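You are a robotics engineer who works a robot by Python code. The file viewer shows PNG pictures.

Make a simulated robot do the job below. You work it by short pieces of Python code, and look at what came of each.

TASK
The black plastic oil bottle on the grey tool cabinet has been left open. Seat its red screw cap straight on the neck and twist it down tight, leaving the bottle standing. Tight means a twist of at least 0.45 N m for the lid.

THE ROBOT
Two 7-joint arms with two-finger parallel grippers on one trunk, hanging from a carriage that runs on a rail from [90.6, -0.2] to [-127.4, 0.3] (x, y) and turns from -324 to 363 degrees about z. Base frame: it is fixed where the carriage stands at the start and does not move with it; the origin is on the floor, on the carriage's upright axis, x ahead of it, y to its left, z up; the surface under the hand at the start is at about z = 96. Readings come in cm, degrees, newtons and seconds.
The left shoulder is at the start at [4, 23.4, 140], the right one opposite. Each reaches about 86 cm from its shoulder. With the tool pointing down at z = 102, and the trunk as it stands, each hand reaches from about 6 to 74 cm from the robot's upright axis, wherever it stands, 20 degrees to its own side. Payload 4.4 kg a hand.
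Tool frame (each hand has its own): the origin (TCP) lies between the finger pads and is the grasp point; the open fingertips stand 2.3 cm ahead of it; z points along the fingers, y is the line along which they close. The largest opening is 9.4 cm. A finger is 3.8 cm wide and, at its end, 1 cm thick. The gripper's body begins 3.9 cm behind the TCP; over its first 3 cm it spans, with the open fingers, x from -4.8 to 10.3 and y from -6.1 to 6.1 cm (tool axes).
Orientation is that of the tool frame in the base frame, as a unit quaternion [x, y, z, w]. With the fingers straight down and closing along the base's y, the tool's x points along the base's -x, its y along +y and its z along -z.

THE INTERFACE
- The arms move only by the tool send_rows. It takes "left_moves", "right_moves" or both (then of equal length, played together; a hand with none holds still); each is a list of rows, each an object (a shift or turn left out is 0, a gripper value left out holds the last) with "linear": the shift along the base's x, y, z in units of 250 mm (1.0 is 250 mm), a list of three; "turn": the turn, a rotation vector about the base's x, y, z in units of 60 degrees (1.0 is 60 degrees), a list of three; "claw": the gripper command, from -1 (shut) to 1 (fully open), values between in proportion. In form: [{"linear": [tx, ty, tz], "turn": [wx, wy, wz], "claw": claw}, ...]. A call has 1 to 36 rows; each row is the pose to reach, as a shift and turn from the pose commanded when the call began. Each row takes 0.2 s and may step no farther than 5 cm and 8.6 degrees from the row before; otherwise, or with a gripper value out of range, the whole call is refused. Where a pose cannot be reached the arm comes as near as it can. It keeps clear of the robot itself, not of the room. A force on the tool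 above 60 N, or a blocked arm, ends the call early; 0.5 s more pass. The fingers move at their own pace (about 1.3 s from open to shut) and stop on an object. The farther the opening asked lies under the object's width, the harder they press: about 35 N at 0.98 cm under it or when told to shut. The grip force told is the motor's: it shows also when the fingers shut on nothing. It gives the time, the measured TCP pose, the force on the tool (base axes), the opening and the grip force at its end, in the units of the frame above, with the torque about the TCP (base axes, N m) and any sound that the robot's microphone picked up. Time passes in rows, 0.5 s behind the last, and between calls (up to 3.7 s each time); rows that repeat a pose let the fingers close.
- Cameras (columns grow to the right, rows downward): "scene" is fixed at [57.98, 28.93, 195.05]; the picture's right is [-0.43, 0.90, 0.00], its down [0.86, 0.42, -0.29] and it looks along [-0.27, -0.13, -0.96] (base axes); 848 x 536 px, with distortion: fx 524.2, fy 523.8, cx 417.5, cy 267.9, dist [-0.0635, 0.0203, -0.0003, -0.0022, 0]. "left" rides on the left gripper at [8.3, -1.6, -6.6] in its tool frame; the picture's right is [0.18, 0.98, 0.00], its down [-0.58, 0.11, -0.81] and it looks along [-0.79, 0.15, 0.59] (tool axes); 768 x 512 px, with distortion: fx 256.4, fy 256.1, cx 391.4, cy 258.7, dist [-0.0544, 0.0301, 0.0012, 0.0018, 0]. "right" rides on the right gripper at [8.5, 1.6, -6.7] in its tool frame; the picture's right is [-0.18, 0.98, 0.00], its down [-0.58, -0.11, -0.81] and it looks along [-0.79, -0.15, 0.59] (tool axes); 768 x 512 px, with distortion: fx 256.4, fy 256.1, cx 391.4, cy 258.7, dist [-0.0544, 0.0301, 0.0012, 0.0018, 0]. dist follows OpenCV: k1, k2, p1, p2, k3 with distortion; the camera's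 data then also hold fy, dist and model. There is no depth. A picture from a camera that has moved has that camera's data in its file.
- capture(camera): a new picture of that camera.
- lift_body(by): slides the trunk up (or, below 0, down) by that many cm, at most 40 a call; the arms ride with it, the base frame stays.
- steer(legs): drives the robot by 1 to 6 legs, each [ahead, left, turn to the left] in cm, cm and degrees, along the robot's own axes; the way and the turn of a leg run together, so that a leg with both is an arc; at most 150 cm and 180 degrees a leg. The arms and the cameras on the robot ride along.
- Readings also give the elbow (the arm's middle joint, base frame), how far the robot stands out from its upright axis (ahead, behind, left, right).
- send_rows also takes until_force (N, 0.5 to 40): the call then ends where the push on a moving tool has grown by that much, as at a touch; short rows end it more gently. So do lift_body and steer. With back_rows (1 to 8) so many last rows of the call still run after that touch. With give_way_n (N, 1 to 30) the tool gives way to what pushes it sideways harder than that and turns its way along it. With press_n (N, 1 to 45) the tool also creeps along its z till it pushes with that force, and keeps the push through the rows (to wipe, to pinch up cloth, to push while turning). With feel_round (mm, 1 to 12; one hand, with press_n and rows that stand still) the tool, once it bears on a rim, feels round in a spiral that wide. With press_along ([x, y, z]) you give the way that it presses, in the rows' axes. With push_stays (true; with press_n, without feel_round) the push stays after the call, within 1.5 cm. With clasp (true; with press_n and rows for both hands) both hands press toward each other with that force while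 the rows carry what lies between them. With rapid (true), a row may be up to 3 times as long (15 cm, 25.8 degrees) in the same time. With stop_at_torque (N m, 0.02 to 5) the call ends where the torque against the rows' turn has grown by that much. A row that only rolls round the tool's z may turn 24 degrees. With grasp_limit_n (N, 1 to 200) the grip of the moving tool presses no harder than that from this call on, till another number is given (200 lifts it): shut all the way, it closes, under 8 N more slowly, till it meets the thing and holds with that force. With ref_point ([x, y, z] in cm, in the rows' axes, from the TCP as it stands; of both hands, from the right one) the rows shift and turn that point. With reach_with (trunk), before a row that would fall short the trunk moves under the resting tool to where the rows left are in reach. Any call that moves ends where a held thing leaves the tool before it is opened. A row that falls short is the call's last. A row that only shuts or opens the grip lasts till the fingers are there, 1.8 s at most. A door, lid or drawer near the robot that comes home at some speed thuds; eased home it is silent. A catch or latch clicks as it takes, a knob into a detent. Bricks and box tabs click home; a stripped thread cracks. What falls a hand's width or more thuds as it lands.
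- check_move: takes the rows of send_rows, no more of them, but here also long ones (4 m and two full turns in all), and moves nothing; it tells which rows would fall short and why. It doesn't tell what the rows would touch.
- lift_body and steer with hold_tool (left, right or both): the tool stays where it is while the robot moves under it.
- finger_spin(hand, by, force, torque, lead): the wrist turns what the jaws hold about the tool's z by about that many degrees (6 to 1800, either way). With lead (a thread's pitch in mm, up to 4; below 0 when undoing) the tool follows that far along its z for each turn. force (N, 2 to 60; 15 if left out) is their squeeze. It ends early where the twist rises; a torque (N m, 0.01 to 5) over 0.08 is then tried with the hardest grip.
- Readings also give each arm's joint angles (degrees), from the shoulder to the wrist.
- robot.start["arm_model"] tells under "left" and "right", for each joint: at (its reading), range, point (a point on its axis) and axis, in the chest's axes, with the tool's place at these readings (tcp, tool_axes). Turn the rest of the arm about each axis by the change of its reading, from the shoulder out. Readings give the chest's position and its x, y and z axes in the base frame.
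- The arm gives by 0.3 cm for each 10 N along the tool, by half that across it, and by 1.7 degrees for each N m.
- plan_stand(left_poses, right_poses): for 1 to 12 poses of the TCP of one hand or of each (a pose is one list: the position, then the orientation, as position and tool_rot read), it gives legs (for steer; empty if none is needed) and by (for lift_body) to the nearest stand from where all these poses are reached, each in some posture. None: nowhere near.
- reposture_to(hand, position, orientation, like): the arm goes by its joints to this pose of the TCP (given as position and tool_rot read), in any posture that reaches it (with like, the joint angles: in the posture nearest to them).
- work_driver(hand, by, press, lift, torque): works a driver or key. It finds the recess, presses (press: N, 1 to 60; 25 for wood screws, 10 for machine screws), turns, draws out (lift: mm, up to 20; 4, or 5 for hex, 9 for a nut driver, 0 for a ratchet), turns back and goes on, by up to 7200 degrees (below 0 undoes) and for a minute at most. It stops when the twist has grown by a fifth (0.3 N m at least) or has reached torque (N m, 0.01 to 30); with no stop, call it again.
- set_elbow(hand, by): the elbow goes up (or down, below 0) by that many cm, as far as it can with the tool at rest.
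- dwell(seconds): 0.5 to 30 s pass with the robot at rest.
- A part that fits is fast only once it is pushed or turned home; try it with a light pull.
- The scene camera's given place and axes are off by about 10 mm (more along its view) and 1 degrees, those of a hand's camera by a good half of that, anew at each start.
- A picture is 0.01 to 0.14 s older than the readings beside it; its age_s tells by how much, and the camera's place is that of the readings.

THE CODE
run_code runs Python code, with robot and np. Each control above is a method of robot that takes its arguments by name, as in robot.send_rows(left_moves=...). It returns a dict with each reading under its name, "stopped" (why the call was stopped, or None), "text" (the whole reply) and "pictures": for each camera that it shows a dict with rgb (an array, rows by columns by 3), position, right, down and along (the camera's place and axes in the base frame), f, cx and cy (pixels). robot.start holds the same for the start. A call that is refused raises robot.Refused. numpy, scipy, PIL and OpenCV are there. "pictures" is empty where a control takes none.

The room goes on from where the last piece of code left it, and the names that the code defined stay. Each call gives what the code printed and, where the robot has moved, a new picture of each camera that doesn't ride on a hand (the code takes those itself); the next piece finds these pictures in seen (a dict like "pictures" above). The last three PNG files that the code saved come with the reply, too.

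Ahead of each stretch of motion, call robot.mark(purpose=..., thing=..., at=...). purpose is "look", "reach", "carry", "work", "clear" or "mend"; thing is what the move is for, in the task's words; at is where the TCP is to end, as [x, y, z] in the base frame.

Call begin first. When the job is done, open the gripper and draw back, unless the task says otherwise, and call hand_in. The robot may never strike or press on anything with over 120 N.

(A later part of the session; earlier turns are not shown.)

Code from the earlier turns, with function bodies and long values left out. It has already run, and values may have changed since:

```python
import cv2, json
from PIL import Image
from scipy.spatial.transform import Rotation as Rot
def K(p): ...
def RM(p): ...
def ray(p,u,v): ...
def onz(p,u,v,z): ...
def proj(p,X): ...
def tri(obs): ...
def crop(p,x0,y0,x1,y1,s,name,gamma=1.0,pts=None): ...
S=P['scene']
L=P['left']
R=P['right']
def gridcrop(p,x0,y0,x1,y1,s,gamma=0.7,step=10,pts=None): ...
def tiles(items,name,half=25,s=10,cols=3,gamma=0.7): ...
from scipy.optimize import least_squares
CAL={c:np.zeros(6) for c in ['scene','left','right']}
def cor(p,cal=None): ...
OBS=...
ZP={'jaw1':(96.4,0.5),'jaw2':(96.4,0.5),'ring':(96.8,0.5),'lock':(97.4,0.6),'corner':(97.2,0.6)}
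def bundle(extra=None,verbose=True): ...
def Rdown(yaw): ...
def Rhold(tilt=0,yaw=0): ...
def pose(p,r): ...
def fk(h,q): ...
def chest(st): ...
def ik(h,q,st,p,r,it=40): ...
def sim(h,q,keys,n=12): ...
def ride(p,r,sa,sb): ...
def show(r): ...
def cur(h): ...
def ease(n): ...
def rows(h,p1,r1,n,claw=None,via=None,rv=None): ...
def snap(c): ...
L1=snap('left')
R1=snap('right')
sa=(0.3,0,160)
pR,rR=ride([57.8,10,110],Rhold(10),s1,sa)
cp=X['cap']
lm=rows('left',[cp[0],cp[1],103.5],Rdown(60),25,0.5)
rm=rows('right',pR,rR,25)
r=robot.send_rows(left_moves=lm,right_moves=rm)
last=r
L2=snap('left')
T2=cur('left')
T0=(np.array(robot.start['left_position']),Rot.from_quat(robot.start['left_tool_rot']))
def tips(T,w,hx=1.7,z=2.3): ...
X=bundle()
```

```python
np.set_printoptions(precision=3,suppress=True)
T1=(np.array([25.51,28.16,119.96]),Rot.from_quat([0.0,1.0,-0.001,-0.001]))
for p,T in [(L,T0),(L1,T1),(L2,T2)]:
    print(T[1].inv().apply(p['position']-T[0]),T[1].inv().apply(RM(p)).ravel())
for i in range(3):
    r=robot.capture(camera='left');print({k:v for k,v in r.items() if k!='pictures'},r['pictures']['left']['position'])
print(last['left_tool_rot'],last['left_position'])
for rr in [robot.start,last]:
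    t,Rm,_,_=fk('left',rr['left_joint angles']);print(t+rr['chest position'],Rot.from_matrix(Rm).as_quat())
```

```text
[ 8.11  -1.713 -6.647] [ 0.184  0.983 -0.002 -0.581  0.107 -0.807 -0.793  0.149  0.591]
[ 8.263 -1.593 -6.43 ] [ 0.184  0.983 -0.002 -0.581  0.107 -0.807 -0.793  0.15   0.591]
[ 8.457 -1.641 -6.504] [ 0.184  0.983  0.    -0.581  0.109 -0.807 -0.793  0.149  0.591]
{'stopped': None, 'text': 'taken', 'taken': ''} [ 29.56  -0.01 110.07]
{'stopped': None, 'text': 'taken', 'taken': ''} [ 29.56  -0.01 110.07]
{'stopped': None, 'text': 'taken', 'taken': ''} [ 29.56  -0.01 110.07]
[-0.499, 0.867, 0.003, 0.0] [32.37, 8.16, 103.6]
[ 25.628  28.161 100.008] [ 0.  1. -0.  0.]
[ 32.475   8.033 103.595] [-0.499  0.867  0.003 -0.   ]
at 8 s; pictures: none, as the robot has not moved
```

```python
np.set_printoptions(precision=2,suppress=True)
MOUNT={'left':np.array([8.3,-1.6,-6.6]),'right':np.array([8.5,1.6,-6.7])}
RT={'left':np.array([[0.1838,0.983,0],[-0.5812,0.1087,-0.8065],[-0.7928,0.1483,0.5912]]),'right':np.array([[-0.1838,0.983,0],[-0.5812,-0.1087,-0.8065],[-0.7928,-0.1483,0.5912]])}
def fkw(h,rr):
    t,Rm,_,_=fk(h,rr[h+'_joint angles']);A=np.array(rr['chest axes']).T
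    return A@t+rr['chest position'],Rot.from_matrix(A@Rm)
def fuse(p,rr):
    h=p['cam']
    if 'T' in p: return p
    rc=Rot.from_matrix(RM(p).T@RT[h]); pf,rf=fkw(h,rr); rq=Rot.from_quat(rr[h+'_tool_rot'])
    rm_=Rot.concatenate([rc,rf,rq]).mean(weights=[3,2,1])
    pm=(np.array(p['position'])-rm_.apply(MOUNT[h])+pf+np.array(rr[h+'_position']))/3
    p['T']=(pm,rm_);p['position']=pm+rm_.apply(MOUNT[h]);p['right'],p['down'],p['along']=rm_.apply(RT[h]);return p
r1={'left_position':[25.51,28.16,119.96],'left_tool_rot':[0,1,-0.001,-0.001],'left_joint angles':[-18.7,21.4,-2.7,135.8,21.1,-113.4,18.5],'right_position':[50.34,5.16,162.35],'right_tool_rot':[0,1,0,0.001],'right_joint angles':[99.2,5.4,-71.6,80.8,-83.6,110.3,-101.9],'chest position':[0.1,-0.06,159.96],'chest axes':np.eye(3)}
for p,rr in [(L,robot.start),(R,robot.start),(L1,r1),(R1,r1),(L2,last)]: fuse(p,rr);print(p['T'][0])
LT=dict(L);LT['position']=MOUNT['left'];LT['right'],LT['down'],LT['along']=RT['left'];LT.pop('T')
FIX=[]
for w,px in [(9.39,[(493.7,197.3),(464,243),(299,168.5)]),(7.09,[(473,193.6),(446.3,240),(324.3,171.5)])]:
    for (u,v),Y in zip(px,[[1.85,w/2,2.3],[-1.85,w/2,2.3],[1.85,-w/2,2.3]]): FIX.append((LT,u,v,np.array(Y),1.5))
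OBS['jaw1']=OBS['jaw1'][:-1]
def bundle(extra=None,verbose=True):
    names=list(OBS); cams=['scene','left','right']
    pics=list({id(p):p for n in names for p,u,v in OBS[n] if 'T' in p}.values()); idx={id(p):i for i,p in enumerate(pics)}
    n0=18+3*len(names)
    x0=np.concatenate([np.zeros(18)]+[tri(OBS[n])[0] for n in names]+[np.zeros(6*len(pics))])
    def mk(x):
        cal={c:x[6*i:6*i+6] for i,c in enumerate(cams)};cache={}
        def C(p):
            if id(p) not in cache:
                c=cal[p['cam']]+(x[n0+6*idx[id(p)]:n0+6*idx[id(p)]+6] if id(p) in idx else 0)
                cache[id(p)]=cor(p,{p['cam']:c})
            return cache[id(p)]
        return cal,C,{n:x[18+3*i:21+3*i] for i,n in enumerate(names)}
    def f(x):
        cal,C,X=mk(x)
        r=list(cal['scene']/np.array([.7,.7,1.2,.7,.7,.7]))+list(cal['left']/np.array([.35,.35,.6,.4,.4,.4]))+list(cal['right']/np.array([.35,.35,.6,.4,.4,.4]))+list(x[n0:]/0.06)
        for n in names:
            for p,u,v in OBS[n]: r+=list((proj(C(p),X[n])[0]-[u,v])/0.6)
            if n in ZP: r.append((X[n][2]-ZP[n][0])/ZP[n][1]/2)
        for p,u,v,Y,s in FIX: r+=list((proj(C(p),Y)[0]-[u,v])/s)
        return np.array(r)
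    s=least_squares(f,x0); sd=np.sqrt(np.diag(np.linalg.inv(s.jac.T@s.jac)))
    cal,C,X=mk(s.x);CAL.update(cal)
    for i,c in enumerate(cams): print(c,CAL[c],sd[6*i:6*i+6])
    for i,n in enumerate(names): print(n,X[n],sd[18+3*i:21+3*i],[round(float(np.linalg.norm(proj(C(p),X[n])[0]-[u,v])),1) for p,u,v in OBS[n]])
    print('fix',[(proj(C(p),Y)[0]-[u,v]).round(1) for p,u,v,Y,s_ in FIX],'cost',s.cost)
    return X
X=bundle()
def redcontour(p,box):
    x0,y0,x1,y1=box; im=cv2.resize(p['rgb'][y0:y1,x0:x1],None,fx=4,fy=4,interpolation=cv2.INTER_CUBIC).astype(float)
    m=((im[...,0]-im[...,1])/(im[...,0]+20)>0.3).astype(np.uint8)
    c=max(cv2.findContours(m,cv2.RETR_EXTERNAL,cv2.CHAIN_APPROX_NONE)[0],key=cv2.contourArea)[:,0]
    return (c+.5)/4-.5+[x0,y0]
def circ(c,r,n=120):
    a=np.linspace(0,2*np.pi,n,endpoint=False);return np.array(c)+r*np.c_[np.cos(a),np.sin(a),0*a]
def supp(pts,n=36):
    a=np.linspace(0,2*np.pi,n,endpoint=False);return (pts@np.array([np.cos(a),np.sin(a)])).max(0)
def capmodel(x,y,zt,r,h): return np.vstack([circ([x,y,zt],r-0.1),circ([x,y,zt-0.1],r),circ([x,y,zt-h],r)])
cs=[(L2,redcontour(L2,(360,110,450,205))),(L1,redcontour(L1,(165,65,240,130)))]
def f(v): return np.concatenate([supp(proj(cor(L2),capmodel(*v)))-supp(cs[0][1]),[(v[2]-X['cap'][2])*100]])
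s=least_squares(f,[32,8,97.8,2,1.8],diff_step=1e-4);print(s.x,np.std(s.fun))
```

```text
[25.59 28.19 99.97]
[ 50.34   5.13 142.44]
[ 25.57  28.14 119.9 ]
[ 50.35   5.07 162.32]
[ 32.39   8.07 103.57]
scene [ 0.33 -0.28  1.26 -0.86  0.44 -0.8 ] [0.4  0.47 0.49 0.27 0.24 0.24]
left [-0.16  0.24 -1.39  0.32 -0.07 -0.66] [0.07 0.05 0.09 0.17 0.24 0.19]
right [ 0.33 -0.13  0.05  0.12 -0.11 -0.25] [0.24 0.23 0.22 0.2  0.24 0.21]
cap [31.64  8.06 97.95] [0.07 0.1  0.11] [0.0, 0.2, 0.3, 0.2]
ring [39.53  8.04 96.73] [0.12 0.12 0.15] [0.4, 0.3, 0.5]
jaw1 [54.5   1.95 96.47] [0.14 0.13 0.2 ] [0.2, 0.3, 0.2, 0.2, 0.2]
jaw2 [54.65  3.57 96.48] [0.14 0.12 0.18] [0.3, 0.2, 0.3, 0.7, 0.2, 0.1]
lock [70.58  4.27 97.55] [0.21 0.17 0.24] [0.4, 0.2, 0.2, 0.4]
corner [84.44 -2.6  97.2 ] [0.31 0.22 0.3 ] [0.4, 0.7, 0.4]
neck [ 57.12  31.59 116.85] [0.16 0.19 0.26] [0.5, 0.3, 0.2]
spout [ 62.92  20.06 113.94] [0.16 0.15 0.18] [0.4, 0.4, 0.4, 0.2]
handle [80.08 -6.3  92.96] [0.33 0.26 0.55] [0.3, 0.4]
drop [ 54.22  31.6  101.15] [0.17 0.17 0.21] [0.0, 0.0]
fix [array([ 0.1, -0.8]), array([ 0.2, -0.1]), array([0.1, 0.3]), array([-0.6, -0.3]), array([0.1, 0.8]), array([0.9, 0.8])] cost 15.025340794252342
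[31.65  8.22 97.95  2.    2.22] 0.3150826023070527
at 8 s; pictures: none, as the robot has not moved
```

```python
CMD={'left':(L2['T'][0].copy(),Rdown(60)),'right':(pR.copy(),rR)}
CMD['left']=(np.array([32.39,8.07,103.55]),L2['T'][1])
def cur(h): return CMD[h]
def go(lm=None,rm=None,**kw):
    global last
    a={}
    if lm:a['left_moves']=lm
    if rm:a['right_moves']=rm
    r=robot.send_rows(**a,**kw);last=r;show(r)
    for h,m in (('left',lm),('right',rm)):
        if m:
            p,q=CMD[h];CMD[h]=(p+25*np.array(m[-1].get('linear',[0,0,0])),Rot.from_rotvec(60*np.array(m[-1].get('turn',[0,0,0])),degrees=True)*q)
    return r
lm=rows('left',[31.65,8.12,98.75],Rdown(60),6)
lm+= [dict(lm[-1]),dict(lm[-1],claw=-1)]
robot.mark(purpose='reach',thing='red screw cap',at=[31.65,8.12,98.75])
r=go(lm)
L3=fuse(snap('left'),last);print(L3['T'][0]);Image.fromarray(gridcrop(L3,250,120,550,320,5,0.8,20)).save('a.png')
```

```text
stopped: None
time: 11.0
left_position: [31.68, 8.1, 98.75]
left_tool_rot: [-0.502, 0.865, -0.002, 0.0]
left_ft_force: [0.1, -0.3, 0.2]
left_mean force: [-0.1, 0.09, 0.02]
left_wrist_torque: [-0.01, -0.02, 0.0]
left_grip_width: 3.84
left_grasp_force: 35.2
left_joint angles: [-9.1, -8.4, -15.0, 87.7, -10.3, -81.0, 75.6]
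left_elbow: [1.2, 17.14, 123.06]
right_position: [39.65, -25.47, 110.09]
right_tool_rot: [0.708, 0.29, 0.595, -0.245]
right_ft_force: [0.6, -0.8, -0.2]
right_mean force: [0.25, -0.08, -0.07]
right_wrist_torque: [-0.04, 0.03, 0.0]
right_grip_width: 9.39
right_grasp_force: 0.1
right_joint angles: [-11.8, 34.0, -19.9, 88.4, -38.2, 30.0, -120.9]
right_elbow: [0.5, -43.54, 128.39]
left joints allow a turn about the tool's z of: [340.0, -10.0]
trunk travel left (down, up): [-73.7, 3.3]
robot x, y, heading: [0.31, -0.09, -0.1]
stands out: [45.5, 9.4, 29.9, 51.3]
chest position: [0.1, -0.06, 159.92]
chest axes: [[1.0, 0.0, 0.0], [0.0, 1.0, 0.0], [0.0, 0.0, 1.0]]
[31.58  8.08 98.72]
at 11 s; pictures: scene, a.png
```

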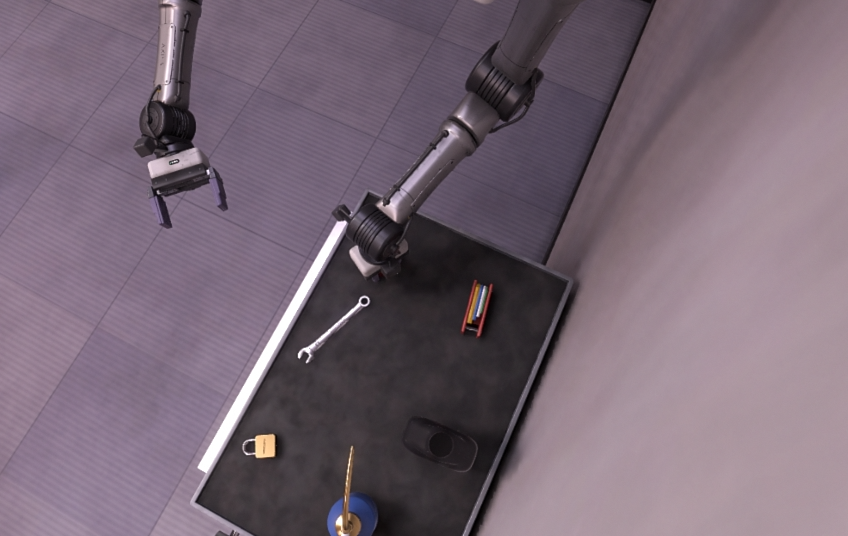

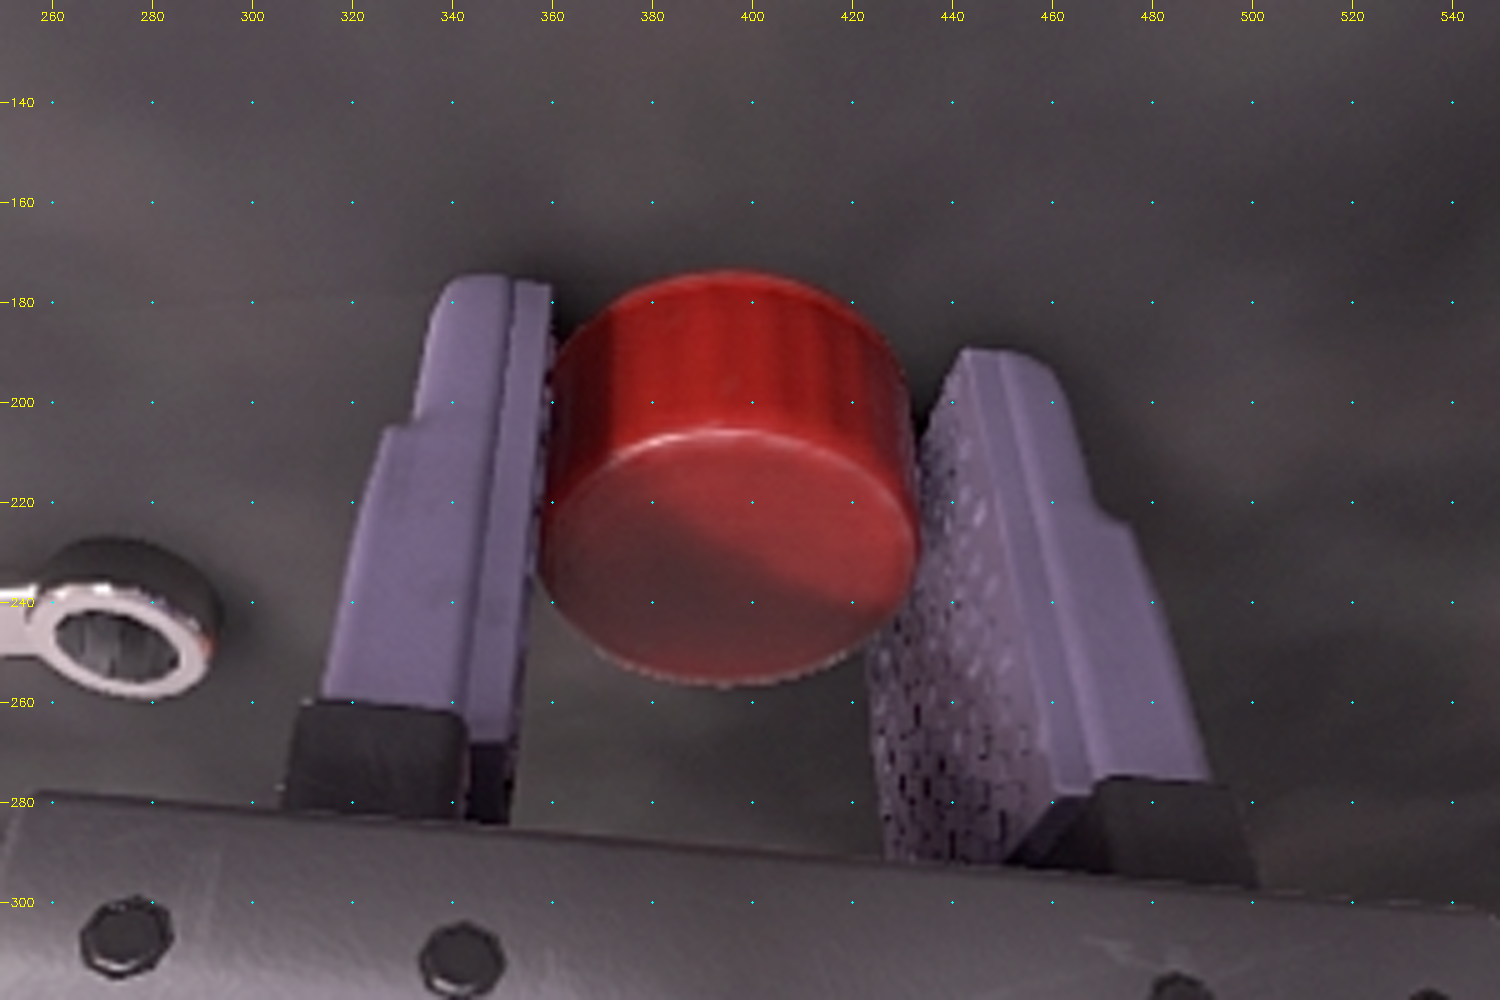

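```python
N=X['neck'].copy()
def chk(h,poses):
    p0,r0=cur(h);m=[]
    for p,r_ in poses:
        m.append({'linear':[float(a) for a in (np.array(p)-p0)/25],'turn':[float(a) for a in (r_*r0.inv()).as_rotvec(degrees=True)/60]})
    return robot.check_move(**{h+'_moves':m})['text']
for s1 in [(12,45,160),(10,38,160),(9,33,160),(13,38,160)]:
    print(s1)
    for y0 in [140]:
        ks=[([N[0],N[1],124.5],Rdown(100)),([N[0],N[1],118],Rdown(y0)),([N[0],N[1],118],Rdown(50)),([N[0],N[1],118],Rdown(-40))]
        pa,ra=ride(*cur('left'),sa,s1)
        sim('left',last['left_joint angles'],[(s1,pa,ra)]+[(s1,p,r_) for p,r_ in ks])
        print(chk('left',[ride(p,r_,s1,sa) for p,r_ in ks]))
    pa,ra=ride(*cur('right'),sa,s1);ks=[([57.1,16,106],Rhold(10)),([57.1,28.3,104],Rhold(10))]
    print(pa);sim('right',last['right_joint angles'],[(s1,pa,ra)]+[(s1,p,r_) for p,r_ in ks])
    print(chk('right',[ride(p,r_,s1,sa) for p,r_ in ks]))
```

```text
(12, 45, 160)
  left [ 57.12  31.59 124.5 ] q [  39.  -21.  -28.   63.    3. -106.   90.] err 0.000 elbow [ 25.  26. 135.] max y 26
  left [ 57.12  31.59 118.  ] q [ 37. -22. -26.  53.  -0. -95. 128.] err 0.000 elbow [ 25.  25. 134.] max y 26
  left [ 57.12  31.59 118.  ] q [ 42. -14. -44.  53.  20. -94.  48.] err 0.000 elbow [ 24.  30. 135.] max y 30
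  left [ 57.12  31.59 118.  ] q [ 49.  -9. -60.  53.  37. -89. -33.] err 0.000 elbow [ 25.  33. 137.] max y 33
every row is in reach
[ 57.8  10.  110. ]
  right [ 57.1  16.  106. ] q [  -4.   26.  -24.   77.  -41.   31. -124.] err 0.000 elbow [ 43. -24. 126.] max y -24
  right [ 57.1  28.3 104. ] q [  11.   13.  -28.   57.  -43.   32. -127.] err 0.000 elbow [ 43. -12. 124.] max y -12
every row is in reach
(10, 38, 160)
  left [ 57.12  31.59 124.5 ] q [  37.  -21.  -16.   65.   -7. -107.   86.] err 0.000 elbow [ 26.  24. 134.] max y 24
  left [ 57.12  31.59 118.  ] q [ 36. -22. -13.  56. -10. -96. 124.] err 0.000 elbow [ 25.  23. 134.] max y 24
  left [ 57.12  31.59 118.  ] q [ 40. -13. -32.  56.  11. -96.  46.] err 0.000 elbow [ 25.  29. 134.] max y 29
  left [ 57.12  31.59 118.  ] q [ 46.  -6. -50.  56.  30. -92. -34.] err 0.000 elbow [ 24.  33. 136.] max y 33
every row is in reach
[ 56.68   4.34 110.  ]
  right [ 57.1  16.  106. ] q [   6.   24.  -31.   69.  -43.   35. -121.] err 0.000 elbow [ 41. -23. 125.] max y -23
  right [ 57.1  28.3 104. ] q [  20.    8.  -32.   45.  -45.   37. -128.] err 0.000 elbow [ 42.  -9. 126.] max y -9
every row is in reach
(9, 33, 160)
  left [ 57.12  31.59 124.5 ] q [  36.  -21.   -8.   68.  -13. -108.   82.] err 0.000 elbow [ 26.  23. 134.] max y 23
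  left [ 57.12  31.59 118.  ] q [ 34. -22.  -5.  60. -15. -97. 122.] err 0.000 elbow [ 26.  22. 133.] max y 22
  left [ 57.12  31.59 118.  ] q [ 37. -11. -24.  60.   6. -98.  44.] err 0.000 elbow [ 25.  28. 133.] max y 28
  left [ 57.12  31.59 118.  ] q [ 43.  -3. -43.  60.  26. -95. -35.] err 0.000 elbow [ 24.  33. 134.] max y 33
every row is in reach
[ 55.88   0.26 110.  ]
  right [ 57.1  16.  106. ] q [  12.   21.  -35.   64.  -45.   37. -120.] err 0.000 elbow [ 40. -22. 126.] max y -22
  right [ 57.1  28.3 104. ] q [  26.    2.  -34.   33.  -45.   42. -131.] err 0.000 elbow [ 41.  -7. 127.] max y -7
every row is in reach
(13, 38, 160)
  left [ 57.12  31.59 124.5 ] q [  32.  -21.  -15.   74.  -10. -111.   82.] err 0.000 elbow [ 27.  23. 132.] max y 23
  left [ 57.12  31.59 118.  ] q [  29.  -22.  -11.   66.  -13. -100.  121.] err 0.000 elbow [ 26.  21. 131.] max y 22
  left [ 57.12  31.59 118.  ] q [  34.  -10.  -31.   66.   10. -101.   45.] err 0.000 elbow [ 25.  28. 131.] max y 28
  left [ 57.12  31.59 118.  ] q [ 42.  -1. -51.  66.  31. -96. -32.] err 0.000 elbow [ 25.  35. 134.] max y 35
every row is in reach
[ 59.68   4.34 110.  ]
  right [ 57.1  16.  106. ] q [   2.   23.  -31.   74.  -44.   32. -122.] err 0.000 elbow [ 42. -24. 125.] max y -24
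  right [ 57.1  28.3 104. ] q [  16.    8.  -33.   51.  -46.   33. -127.] err 0.000 elbow [ 43. -11. 125.] max y -11
every row is in reach
at 11 s; pictures: scene
```

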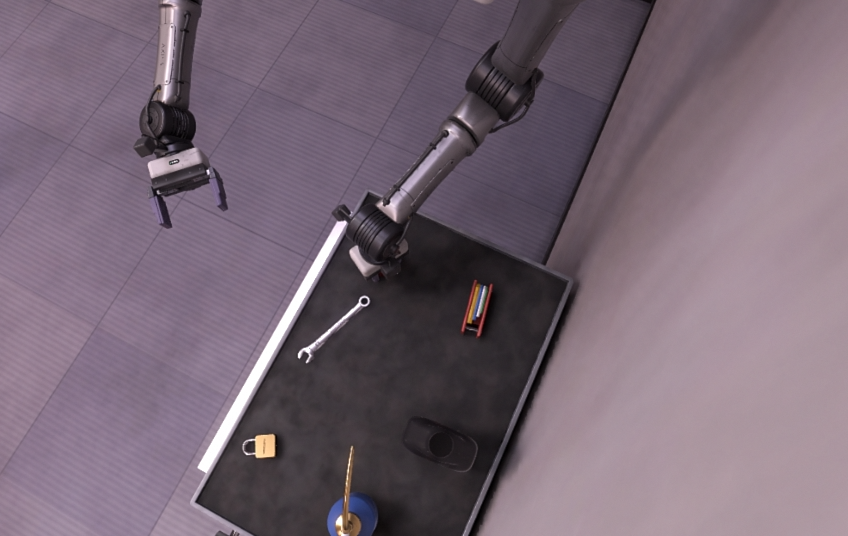

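```python
s1=(11.5,42,160)
pL,rL=ride([49,27,124.5],Rdown(102),s1,sa);print(pL)
lm=rows('left',pL,rL,12,via=[33,7.5,114])
t=robot.check_move(left_moves=lm)['text'];print(t)
assert t.startswith('every')
robot.mark(purpose='carry',thing='red screw cap',at=[57.1,31.6,124.5])
r=go(lm)
if r['stopped'] is None and np.hypot(*r['left_elbow'][:2])<34:
    r=robot.steer(legs=[[11.2,0,0],[0,0,42]]);show(r);last=r
    L4=fuse(snap('left'),last);R4=fuse(snap('right'),last)
    CMD['left']=L4['T'];CMD['right']=R4['T']
    Image.fromarray(gridcrop(L4,0,0,768,512,2,0.7,50)).save('a.png');Image.fromarray(gridcrop(R4,0,0,768,512,2,0.7,50)).save('b.png')
```

```text
[ 46.23  -5.03 124.5 ]
every row is in reach
stopped: None
time: 13.9
left_position: [46.24, -5.03, 124.44]
left_tool_rot: [-0.501, 0.866, -0.003, 0.0]
left_ft_force: [0.3, -0.1, -0.3]
left_wrist_torque: [0.01, -0.04, 0.0]
left_grip_width: 3.85
left_grasp_force: 35.4
left_joint angles: [31.3, -5.8, -43.0, 89.0, 18.7, -114.8, 108.8]
left_elbow: [25.18, 17.42, 129.34]
right_position: [39.68, -25.46, 110.09]
right_tool_rot: [0.708, 0.29, 0.595, -0.245]
right_ft_force: [-0.7, 0.1, -0.5]
right_wrist_torque: [-0.01, 0.0, 0.03]
right_grip_width: 9.39
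right_grasp_force: 0.1
right_joint angles: [-11.8, 34.0, -19.9, 88.3, -38.2, 30.0, -120.9]
right_elbow: [0.5, -43.54, 128.39]
left joints allow a turn about the tool's z of: [310.0, -60.0]
trunk travel left (down, up): [-73.7, 3.3]
robot x, y, heading: [0.31, -0.09, -0.1]
stands out: [51.8, 9.4, 29.7, 51.3]
chest position: [0.1, -0.06, 159.94]
chest axes: [[1.0, 0.0, 0.0], [0.0, 1.0, 0.0001], [0.0, -0.0001, 1.0]]
stopped: None
time: 17.1
left_position: [49.07, 27.07, 124.46]
left_tool_rot: [0.776, -0.63, 0.002, -0.002]
left_ft_force: [-0.9, 0.0, -0.1]
left_wrist_torque: [-0.04, 0.01, 0.0]
left_grip_width: 3.85
left_grasp_force: 35.6
left_joint angles: [31.2, -5.8, -43.0, 89.1, 18.7, -114.8, 108.7]
left_elbow: [18.37, 29.54, 129.15]
right_position: [57.72, 7.57, 109.97]
right_tool_rot: [0.557, 0.525, 0.467, -0.443]
right_ft_force: [-0.4, -0.8, 0.1]
right_wrist_torque: [0.01, -0.01, 0.01]
right_grip_width: 9.39
right_grasp_force: 0.1
right_joint angles: [-11.8, 34.0, -19.9, 88.3, -38.2, 30.0, -120.9]
right_elbow: [40.8, -31.88, 128.38]
trunk travel left (down, up): [-73.7, 3.3]
robot x, y, heading: [10.99, -0.24, 42.1]
stands out: [51.7, 9.4, 29.7, 51.3]
chest position: [11.33, 0.01, 159.9]
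chest axes: [[0.7445, 0.6677, -0.0001], [-0.6677, 0.7445, -0.0001], [0.0, 0.0001, 1.0]]
at 17 s; pictures: scene, a.png, b.png
```

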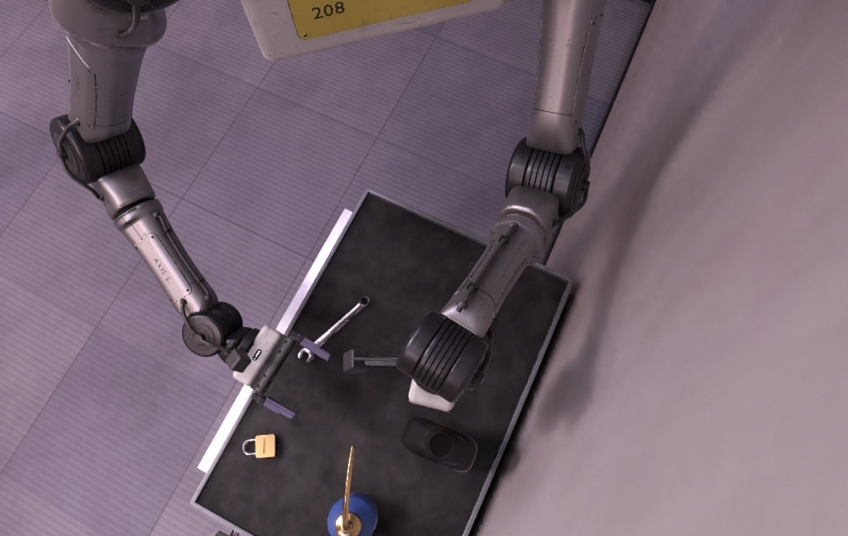

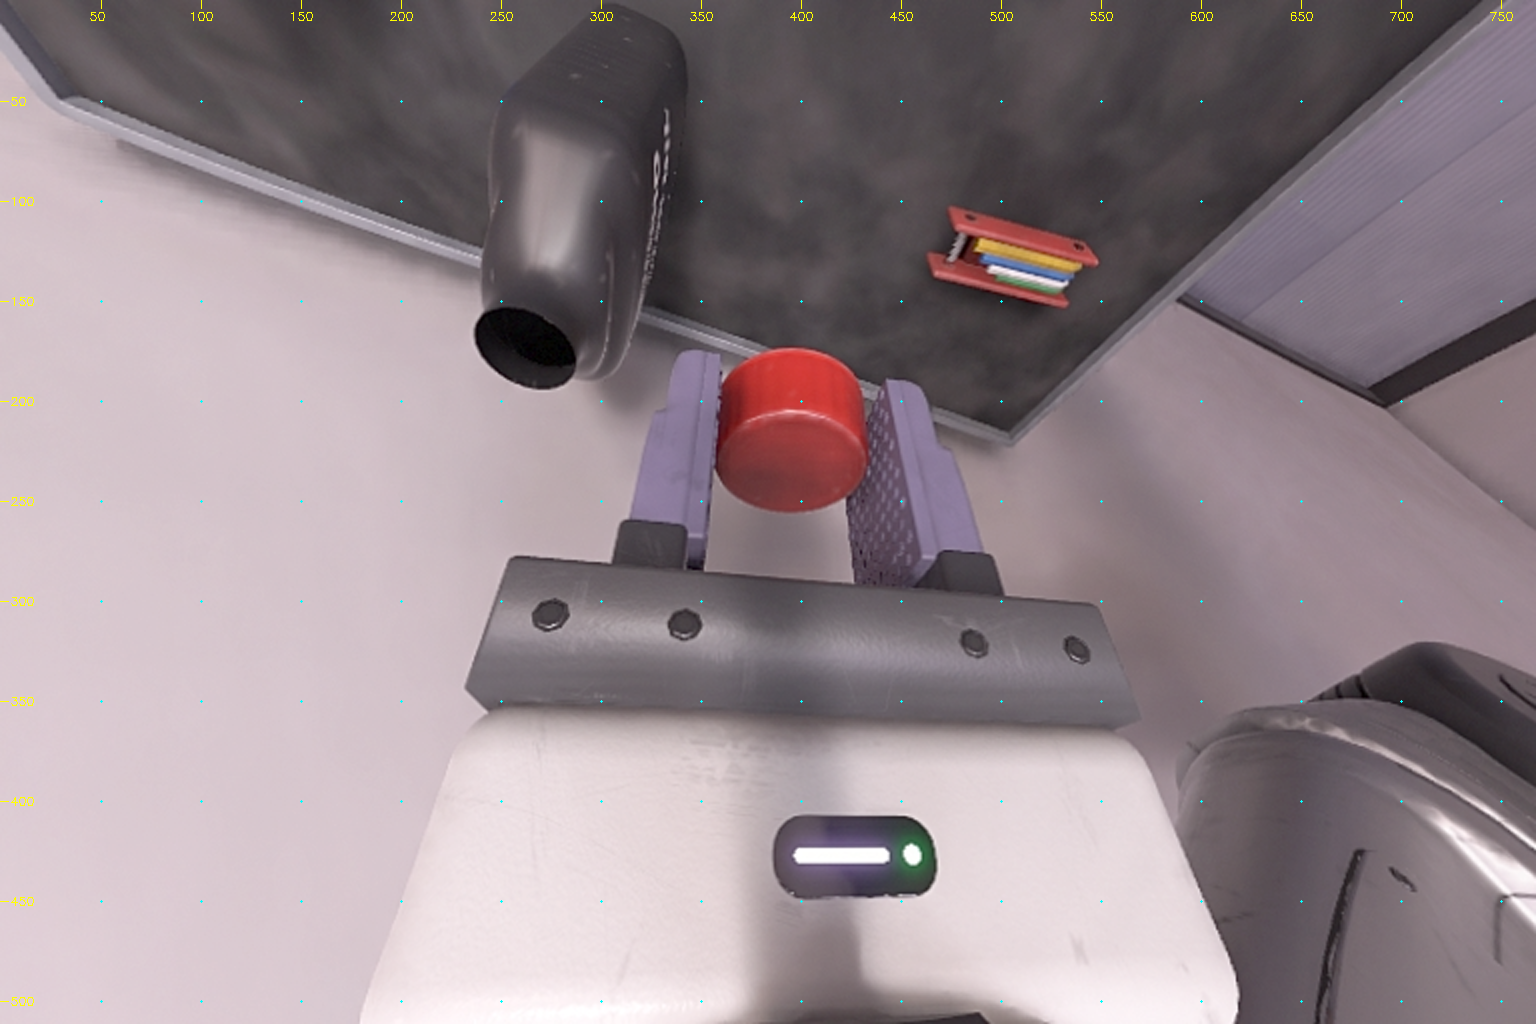

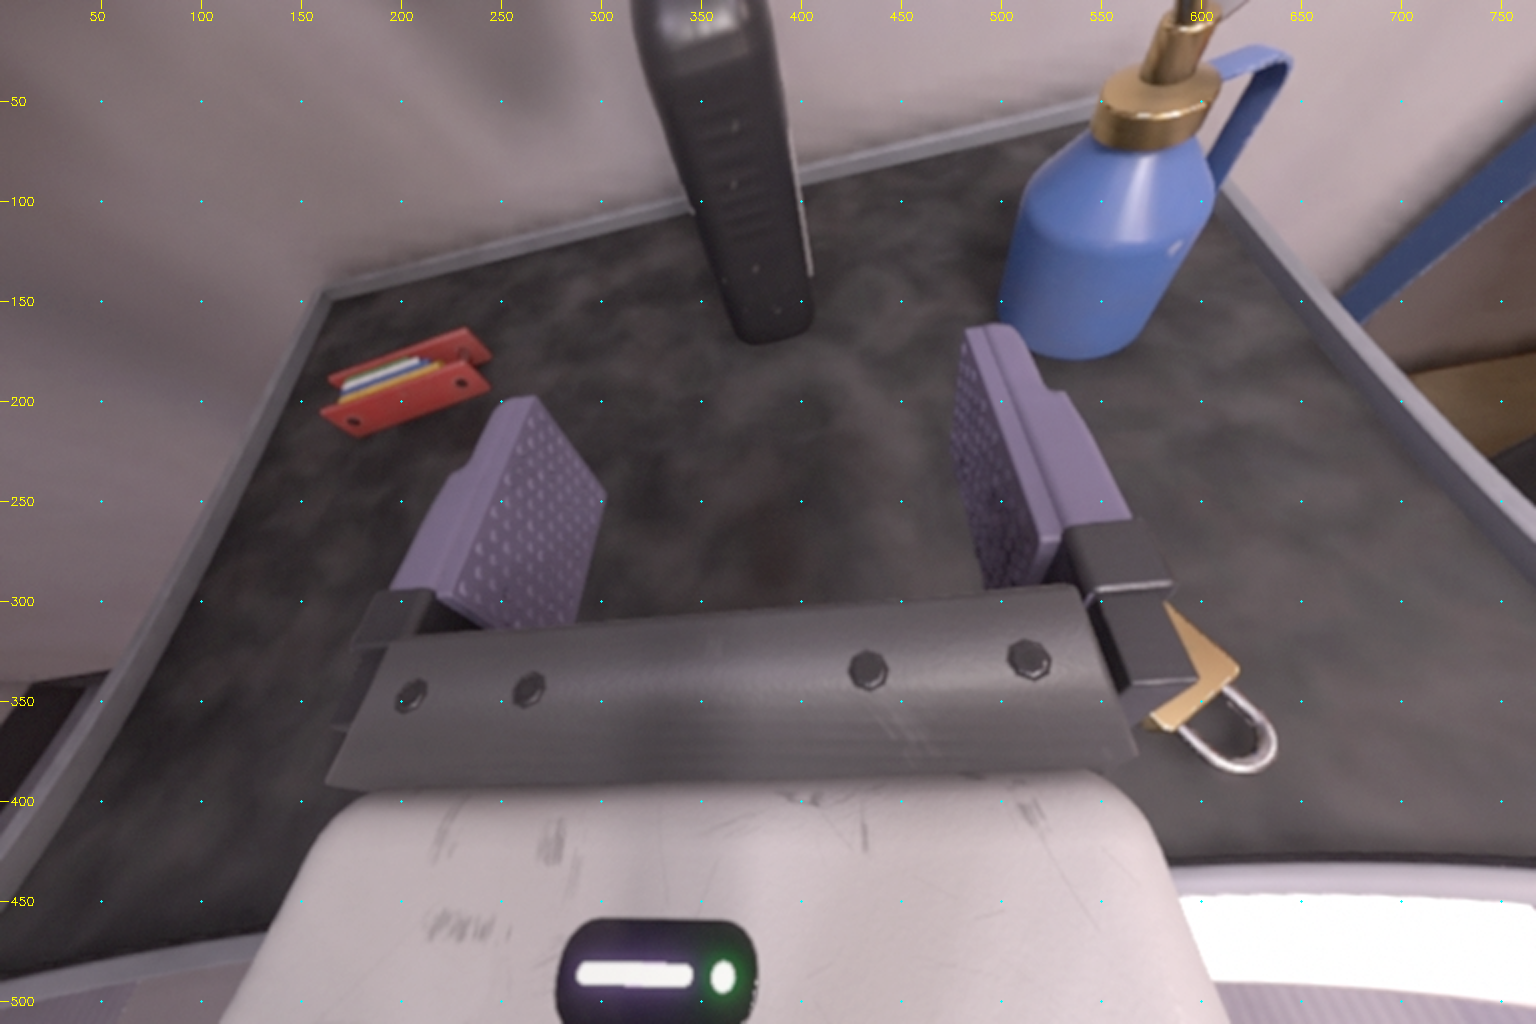

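```python
def darkcontour(p,box,th):
    x0,y0,x1,y1=box; im=cv2.resize(p['rgb'][y0:y1,x0:x1],None,fx=4,fy=4,interpolation=cv2.INTER_CUBIC).astype(float).mean(2)
    m=(im<th).astype(np.uint8)
    c=max(cv2.findContours(m,cv2.RETR_EXTERNAL,cv2.CHAIN_APPROX_NONE)[0],key=cv2.contourArea)[:,0]
    return (c+.5)/4-.5+[x0,y0]
Sc=cor(S)
Image.fromarray(gridcrop(L4,225,135,315,205,12,0.6,pts=proj(cor(L4),circ(N,1.8,60)))).save('a.png')
# top view of bottle at z=110
xs=np.arange(50,65,0.02);ys=np.arange(22,41,0.02)
G=np.array([[x,y,110] for x in xs for y in ys]);uv=proj(Sc,G).reshape(len(xs),len(ys),2).astype(np.float32)
im=cv2.remap(S['rgb'],uv[...,0],uv[...,1],cv2.INTER_CUBIC);im=(np.clip(im/90.,0,1)*255).astype(np.uint8)
for x in range(51,65):
    cv2.putText(im,str(x),(0,int((x-50)*50)+4),0,0.4,(255,255,0))
    for y in range(23,41): cv2.circle(im,(int((y-22)*50),int((x-50)*50)),1,(0,255,255),-1);cv2.putText(im,str(y),(int((y-22)*50)-8,12),0,0.4,(255,255,0))
Image.fromarray(im).save('b.png')
tiles([(L4,484,110),(L4,538,123),(R4,230,190),(R4,176,208),(L4,505,215),(R4,162,146),(L4,610,160),(L4,680,195),(S,560,225)],'c.png',s=8)
print(onz(cor(R4),385,170.5,95.9),onz(cor(R4),366,163,95.9),onz(cor(R4),406,159,95.9))
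```

```text
[56.54 27.05 95.9 ] [54.14 29.12 95.9 ] [59.39 28.29 95.9 ]
at 17 s; pictures: a.png, b.png, c.png
```

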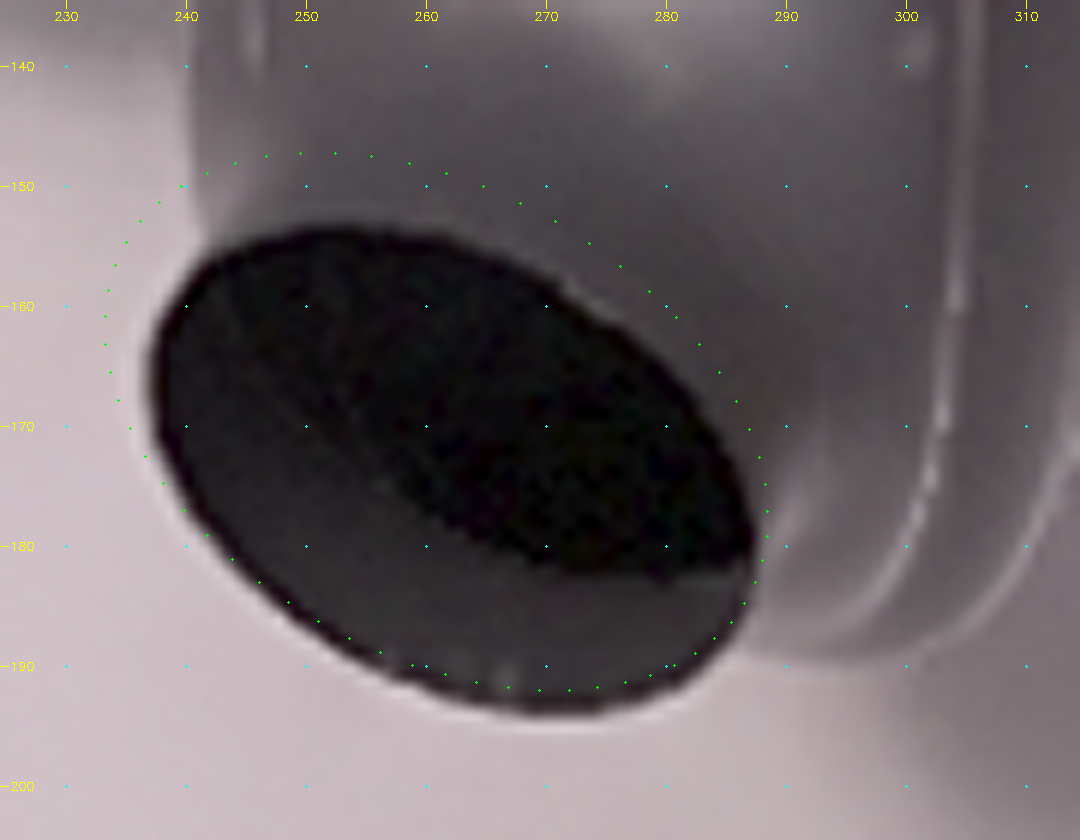

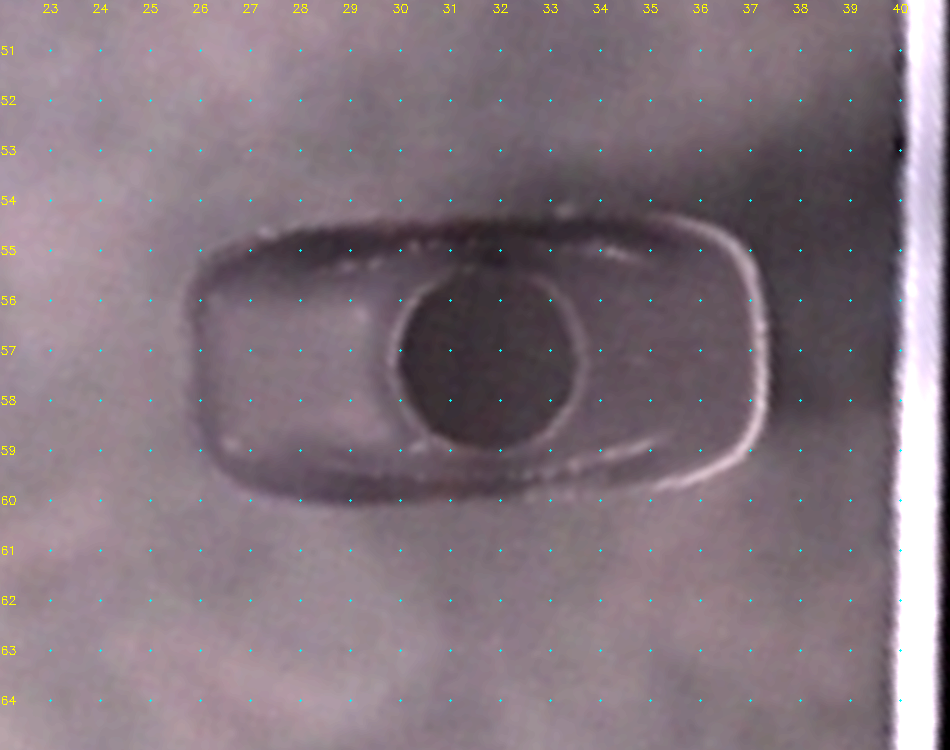

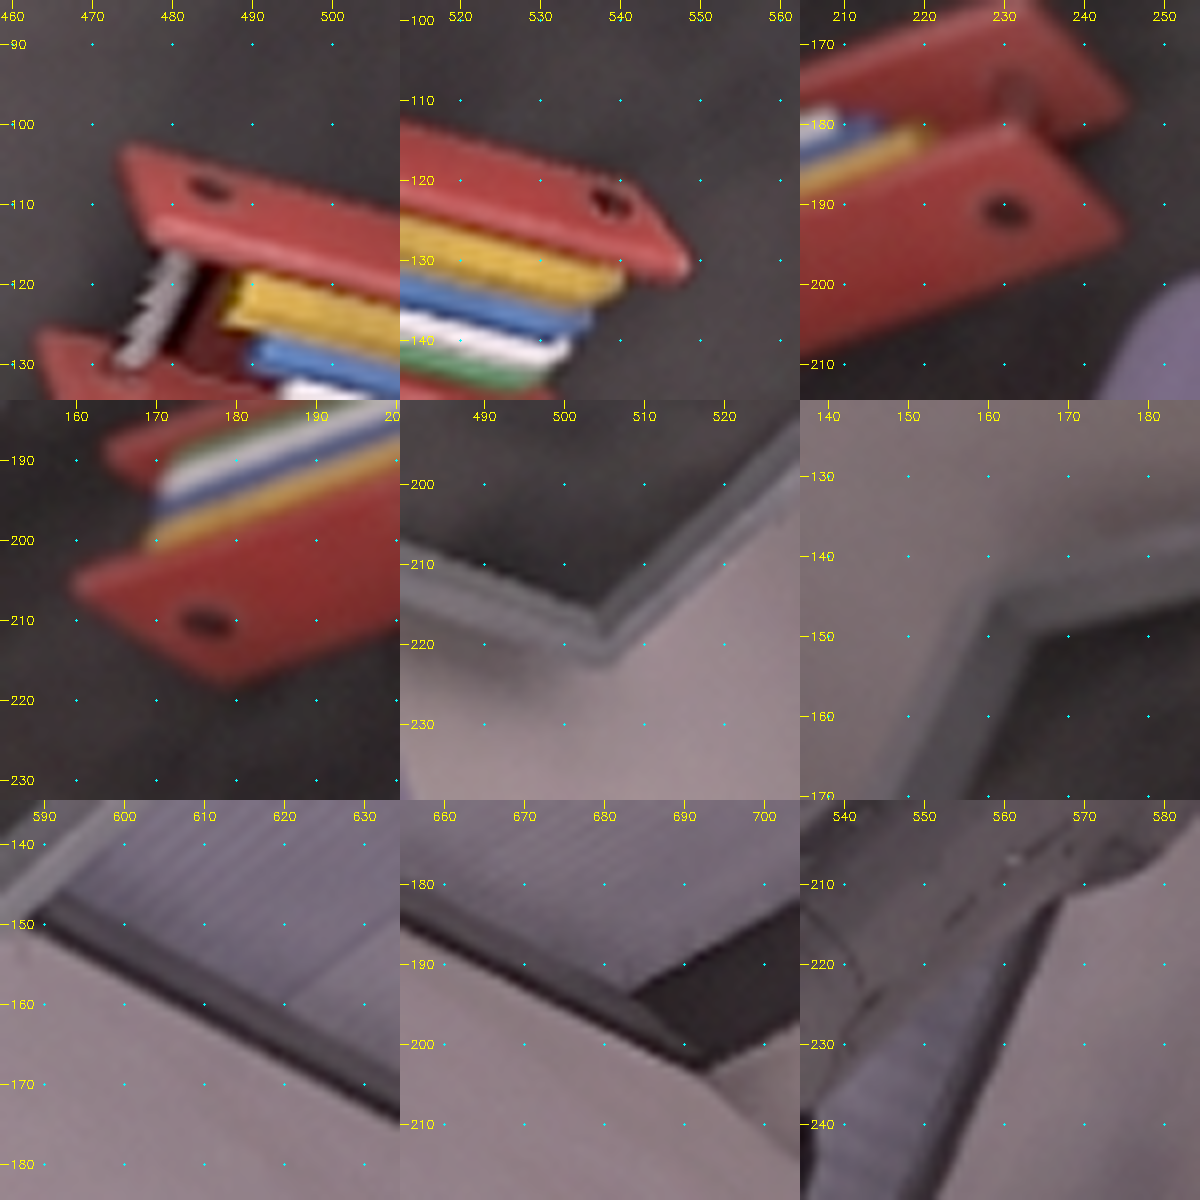

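```python
c4=darkcontour(L4,(225,135,315,205),42)
def fitcirc(p,c,z):
    s=least_squares(lambda v:supp(proj(cor(p),circ([v[0],v[1],z],v[2])))-supp(c),[57,31.6,1.8],diff_step=1e-4);return s.x,np.std(s.fun)
v,e=fitcirc(L4,c4,117.1);print(v,e)
u=proj(cor(L4),[v[0],v[1],117.1])[0];OBS['neck'].append((L4,u[0],u[1]))
OBS['rv1']=[(L4,484.6,108.2),(R4,230.2,191)];OBS['rv2']=[(L4,538.8,122.8),(R4,176.2,210.3)]
OBS['c2']=[(S,568.3,280.7),(L,745,112.3),(L1,556,15),(L4,503.7,215.8),(R4,165.5,150)]
RTT=dict(R);RTT['position']=MOUNT['right'];RTT['right'],RTT['down'],RTT['along']=RT['right'];RTT.pop('T')
for (u,v),Y in zip([(267.5,198.5),(302.5,247),(481.5,164)],[[1.85,-4.695,2.3],[-1.85,-4.695,2.3],[1.85,4.695,2.3]]): FIX.append((RTT,u,v,np.array(Y),1.5))
X=bundle()
for z in [6,8,10]:
    print(z,onz(cor(S),560,229,z),onz(cor(S),553,245,z),onz(cor(L4),590,151.5,z),onz(cor(L4),630,172.7,z))
print(onz(cor(L4),592,145.5,0),onz(cor(L4),630,164.3,0),onz(cor(S),554.5,230,0))
c3=redcontour(L4,(345,160,445,265))
LTc=cor(LT)
def captool(x,y,zt,r,h): return np.vstack([circ([x,y,zt],r-0.1),circ([x,y,zt+0.1],r),circ([x,y,zt+h],r)])
s=least_squares(lambda v:supp(proj(LTc,captool(v[0]-1,v[1]-1,0.78,v[2],v[3])))-supp(c3),[1,1,2,2.2],diff_step=1e-3);print('cap in tool',s.x-[1,1,0,0],np.std(s.fun))
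for u,v in [(180,320),(805,600)]: print('body',onz(cor(S),385+u/9-.5,395+v/9-.5,110))
```

```text
[55.92 30.36  2.39] 8.041189727661534
scene [ 0.54 -1.03  1.69 -0.56  0.53 -0.66] [0.33 0.41 0.26 0.25 0.19 0.15]
left [-0.25  0.41 -1.6  -0.08 -0.24 -0.55] [0.05 0.05 0.08 0.13 0.13 0.14]
right [ 0.6  -0.02  0.23 -0.23 -0.43  0.73] [0.05 0.05 0.08 0.11 0.13 0.11]
cap [31.51  7.94 98.13] [0.06 0.07 0.09] [0.7, 0.4, 0.5, 0.3]
ring [39.29  8.01 96.92] [0.1  0.09 0.12] [0.4, 0.3, 0.6]
jaw1 [54.28  1.9  96.53] [0.1  0.09 0.15] [0.8, 0.1, 0.7, 0.4, 0.7]
jaw2 [54.4   3.53 96.61] [0.1  0.07 0.12] [0.8, 0.5, 1.1, 1.0, 1.0, 0.6]
lock [70.23  4.33 97.52] [0.14 0.11 0.18] [0.6, 0.4, 0.2, 0.4]
corner [84.15 -2.48 97.1 ] [0.21 0.15 0.22] [0.5, 1.3, 0.6]
neck [ 56.55  31.55 116.14] [0.08 0.13 0.18] [1.1, 2.4, 1.1, 2.4]
spout [ 62.46  20.01 113.87] [0.09 0.09 0.13] [0.3, 0.1, 0.3, 0.1]
handle [79.77 -6.14 93.05] [0.27 0.21 0.52] [0.0, 0.0]
drop [ 53.57  31.29 101.3 ] [0.12 0.12 0.17] [1.4, 1.0]
rv1 [36.21 27.34 97.48] [0.15 0.13 0.19] [0.3, 0.3]
rv2 [28.11 26.05 97.29] [0.2  0.13 0.21] [0.0, 0.0]
c2 [18.78 42.33 95.98] [0.07 0.09 0.11] [1.3, 0.1, 0.6, 2.1, 0.1]
fix [array([-0.7, -1.1]), array([-0.1, -0.9]), array([ 3.2, -0.3]), array([-1. , -0.7]), array([0. , 0.1]), array([3.4, 0.2]), array([-1.7, -0.4]), array([-0.4,  2. ]), array([2.7, 2.6])] cost 87.15217075867702
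6 [-34.31  44.26   6.  ] [-26.98  44.12   6.  ] [-74.35  46.03   6.  ] [-108.5    46.25    6.  ]
8 [-33.34  44.09   8.  ] [-26.09  43.96   8.  ] [-72.34  45.6    8.  ] [-105.94   45.81    8.  ]
10 [-32.38  43.93  10.  ] [-25.2  43.8  10. ] [-70.32  45.16  10.  ] [-103.39   45.37   10.  ]
[-77.99  44.49   0.  ] [-109.95   43.97    0.  ] [-35.87  42.91   0.  ]
cap in tool [-0.19  0.05  2.    2.38] 0.8869515288610571
body [ 57.19  25.81 110.  ]
body [ 56.83  37.3  110.  ]
at 17 s; pictures: none, as the robot has not moved
```

```python
def rimfit(p,pts,z,r=None):
    q=cor(p);W=np.array([onz(q,u,v,z)[:2] for u,v in pts])
    s=least_squares(lambda v:np.linalg.norm(W-v[:2],axis=1)-(r or v[2]),[57,31.6,1.8]);return s.x,np.std(s.fun)
rim4=np.array([(148,385),(165,315),(205,260),(270,235),(340,226),(440,236),(540,270),(640,335),(710,420),(748,500),(755,570),(738,640),(680,692),(620,712),(550,717),(450,700),(350,660),(260,595),(195,520),(160,450)])/12-.5+[225,135]
v,e=rimfit(L4,rim4,117.1);print(v,e)
u=proj(cor(L4),[v[0],v[1],117.1])[0];OBS['neck'][-1]=(L4,u[0],u[1]);print(u)
FIX=FIX[:6]
X=bundle()
print(proj(cor(RTT),[[1.85,-4.695,2.3],[-1.85,-4.695,2.3],[1.85,4.695,2.3]]))
tiles([(R4,267,200),(R4,300,247),(R4,485,168)],'c.png',s=8)
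print(rimfit(L4,rim4,X['neck'][2]))
s=least_squares(lambda v:supp(proj(cor(LT),captool(v[0]-1,v[1]-1,0.78,v[2],v[3])))-supp(c3),[1,1,2,2.2],diff_step=1e-3);print('cap in tool',s.x-[1,1,0,0],np.std(s.fun))
for z in [8,10]:
    print(z,onz(cor(S),560,229,z),onz(cor(S),553,245,z),onz(cor(L4),590,151.5,z),onz(cor(L4),630,172.7,z))
for u,v in [(180,320),(805,600)]: print('body',onz(cor(S),385+u/9-.5,395+v/9-.5,110))
print(onz(cor(R4),385,170.5,95.9),onz(cor(R4),366,163,95.9),onz(cor(R4),406,159,95.9))
Image.fromarray(gridcrop(L4,345,160,445,265,9,0.8,pts=c3[::6])).save('a.png')
```

```text
[57.11 31.73  1.68] 0.013215161330502507
[262.91 175.22]
scene [ 0.57 -0.43  1.07 -0.74  0.54 -0.49] [0.35 0.43 0.27 0.25 0.2  0.15]
left [-0.26  0.28 -1.44  0.19 -0.47 -0.64] [0.05 0.05 0.08 0.13 0.13 0.15]
right [ 0.4   0.03  0.05  0.1  -0.48  0.02] [0.21 0.15 0.14 0.19 0.17 0.15]
cap [31.67  8.12 97.91] [0.06 0.07 0.09] [0.2, 0.5, 0.3, 0.5]
ring [39.58  8.14 96.67] [0.11 0.09 0.12] [0.3, 0.2, 0.4]
jaw1 [54.66  2.09 96.32] [0.1  0.09 0.15] [0.3, 0.3, 0.3, 0.2, 0.1]
jaw2 [54.79  3.72 96.35] [0.1  0.08 0.13] [0.4, 0.3, 0.5, 0.9, 0.3, 0.3]
lock [70.78  4.52 97.38] [0.15 0.11 0.18] [0.4, 0.2, 0.3, 0.5]
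corner [84.77 -2.32 96.96] [0.23 0.15 0.22] [0.3, 0.7, 0.5]
neck [ 57.04  31.84 116.85] [0.08 0.14 0.18] [0.6, 0.2, 0.3, 0.2]
spout [ 62.97  20.31 113.86] [0.09 0.1  0.13] [0.5, 0.4, 0.3, 0.1]
handle [80.36 -6.01 92.87] [0.28 0.21 0.51] [0.2, 0.3]
drop [ 54.11  31.8  101.15] [0.13 0.12 0.18] [0.0, 0.0]
rv1 [36.11 27.26 97.57] [0.16 0.14 0.24] [0.0, 0.0]
rv2 [28.17 25.94 97.54] [0.22 0.13 0.25] [0.1, 0.1]
c2 [18.83 42.38 96.  ] [0.07 0.09 0.12] [0.2, 0.2, 0.2, 0.4, 0.3]
fix [array([-0.4, -0.6]), array([-0.3, -0.2]), array([0.9, 0.1]), array([-0.9, -0.2]), array([-0.3,  0.7]), array([1.6, 0.6])] cost 19.924478171115172
[[270.94 197.87]
 [306.35 247.87]
 [486.39 164.34]]
(array([57.01, 31.9 ,  1.69]), np.float64(0.01441917857159723))
cap in tool [-0.11  0.08  1.97  2.35] 0.8880619250008733
8 [-33.63  44.13   8.  ] [-26.34  44.02   8.  ] [-73.59  45.83   8.  ] [-107.57   46.01    8.  ]
10 [-32.66  43.97  10.  ] [-25.45  43.86  10.  ] [-71.55  45.39  10.  ] [-104.98   45.56   10.  ]
body [ 57.61  26.1  110.  ]
body [ 57.22  37.65 110.  ]
[56.74 26.8  95.9 ] [54.36 28.83 95.9 ] [59.58 28.05 95.9 ]
at 17 s; pictures: c.png, a.png
```

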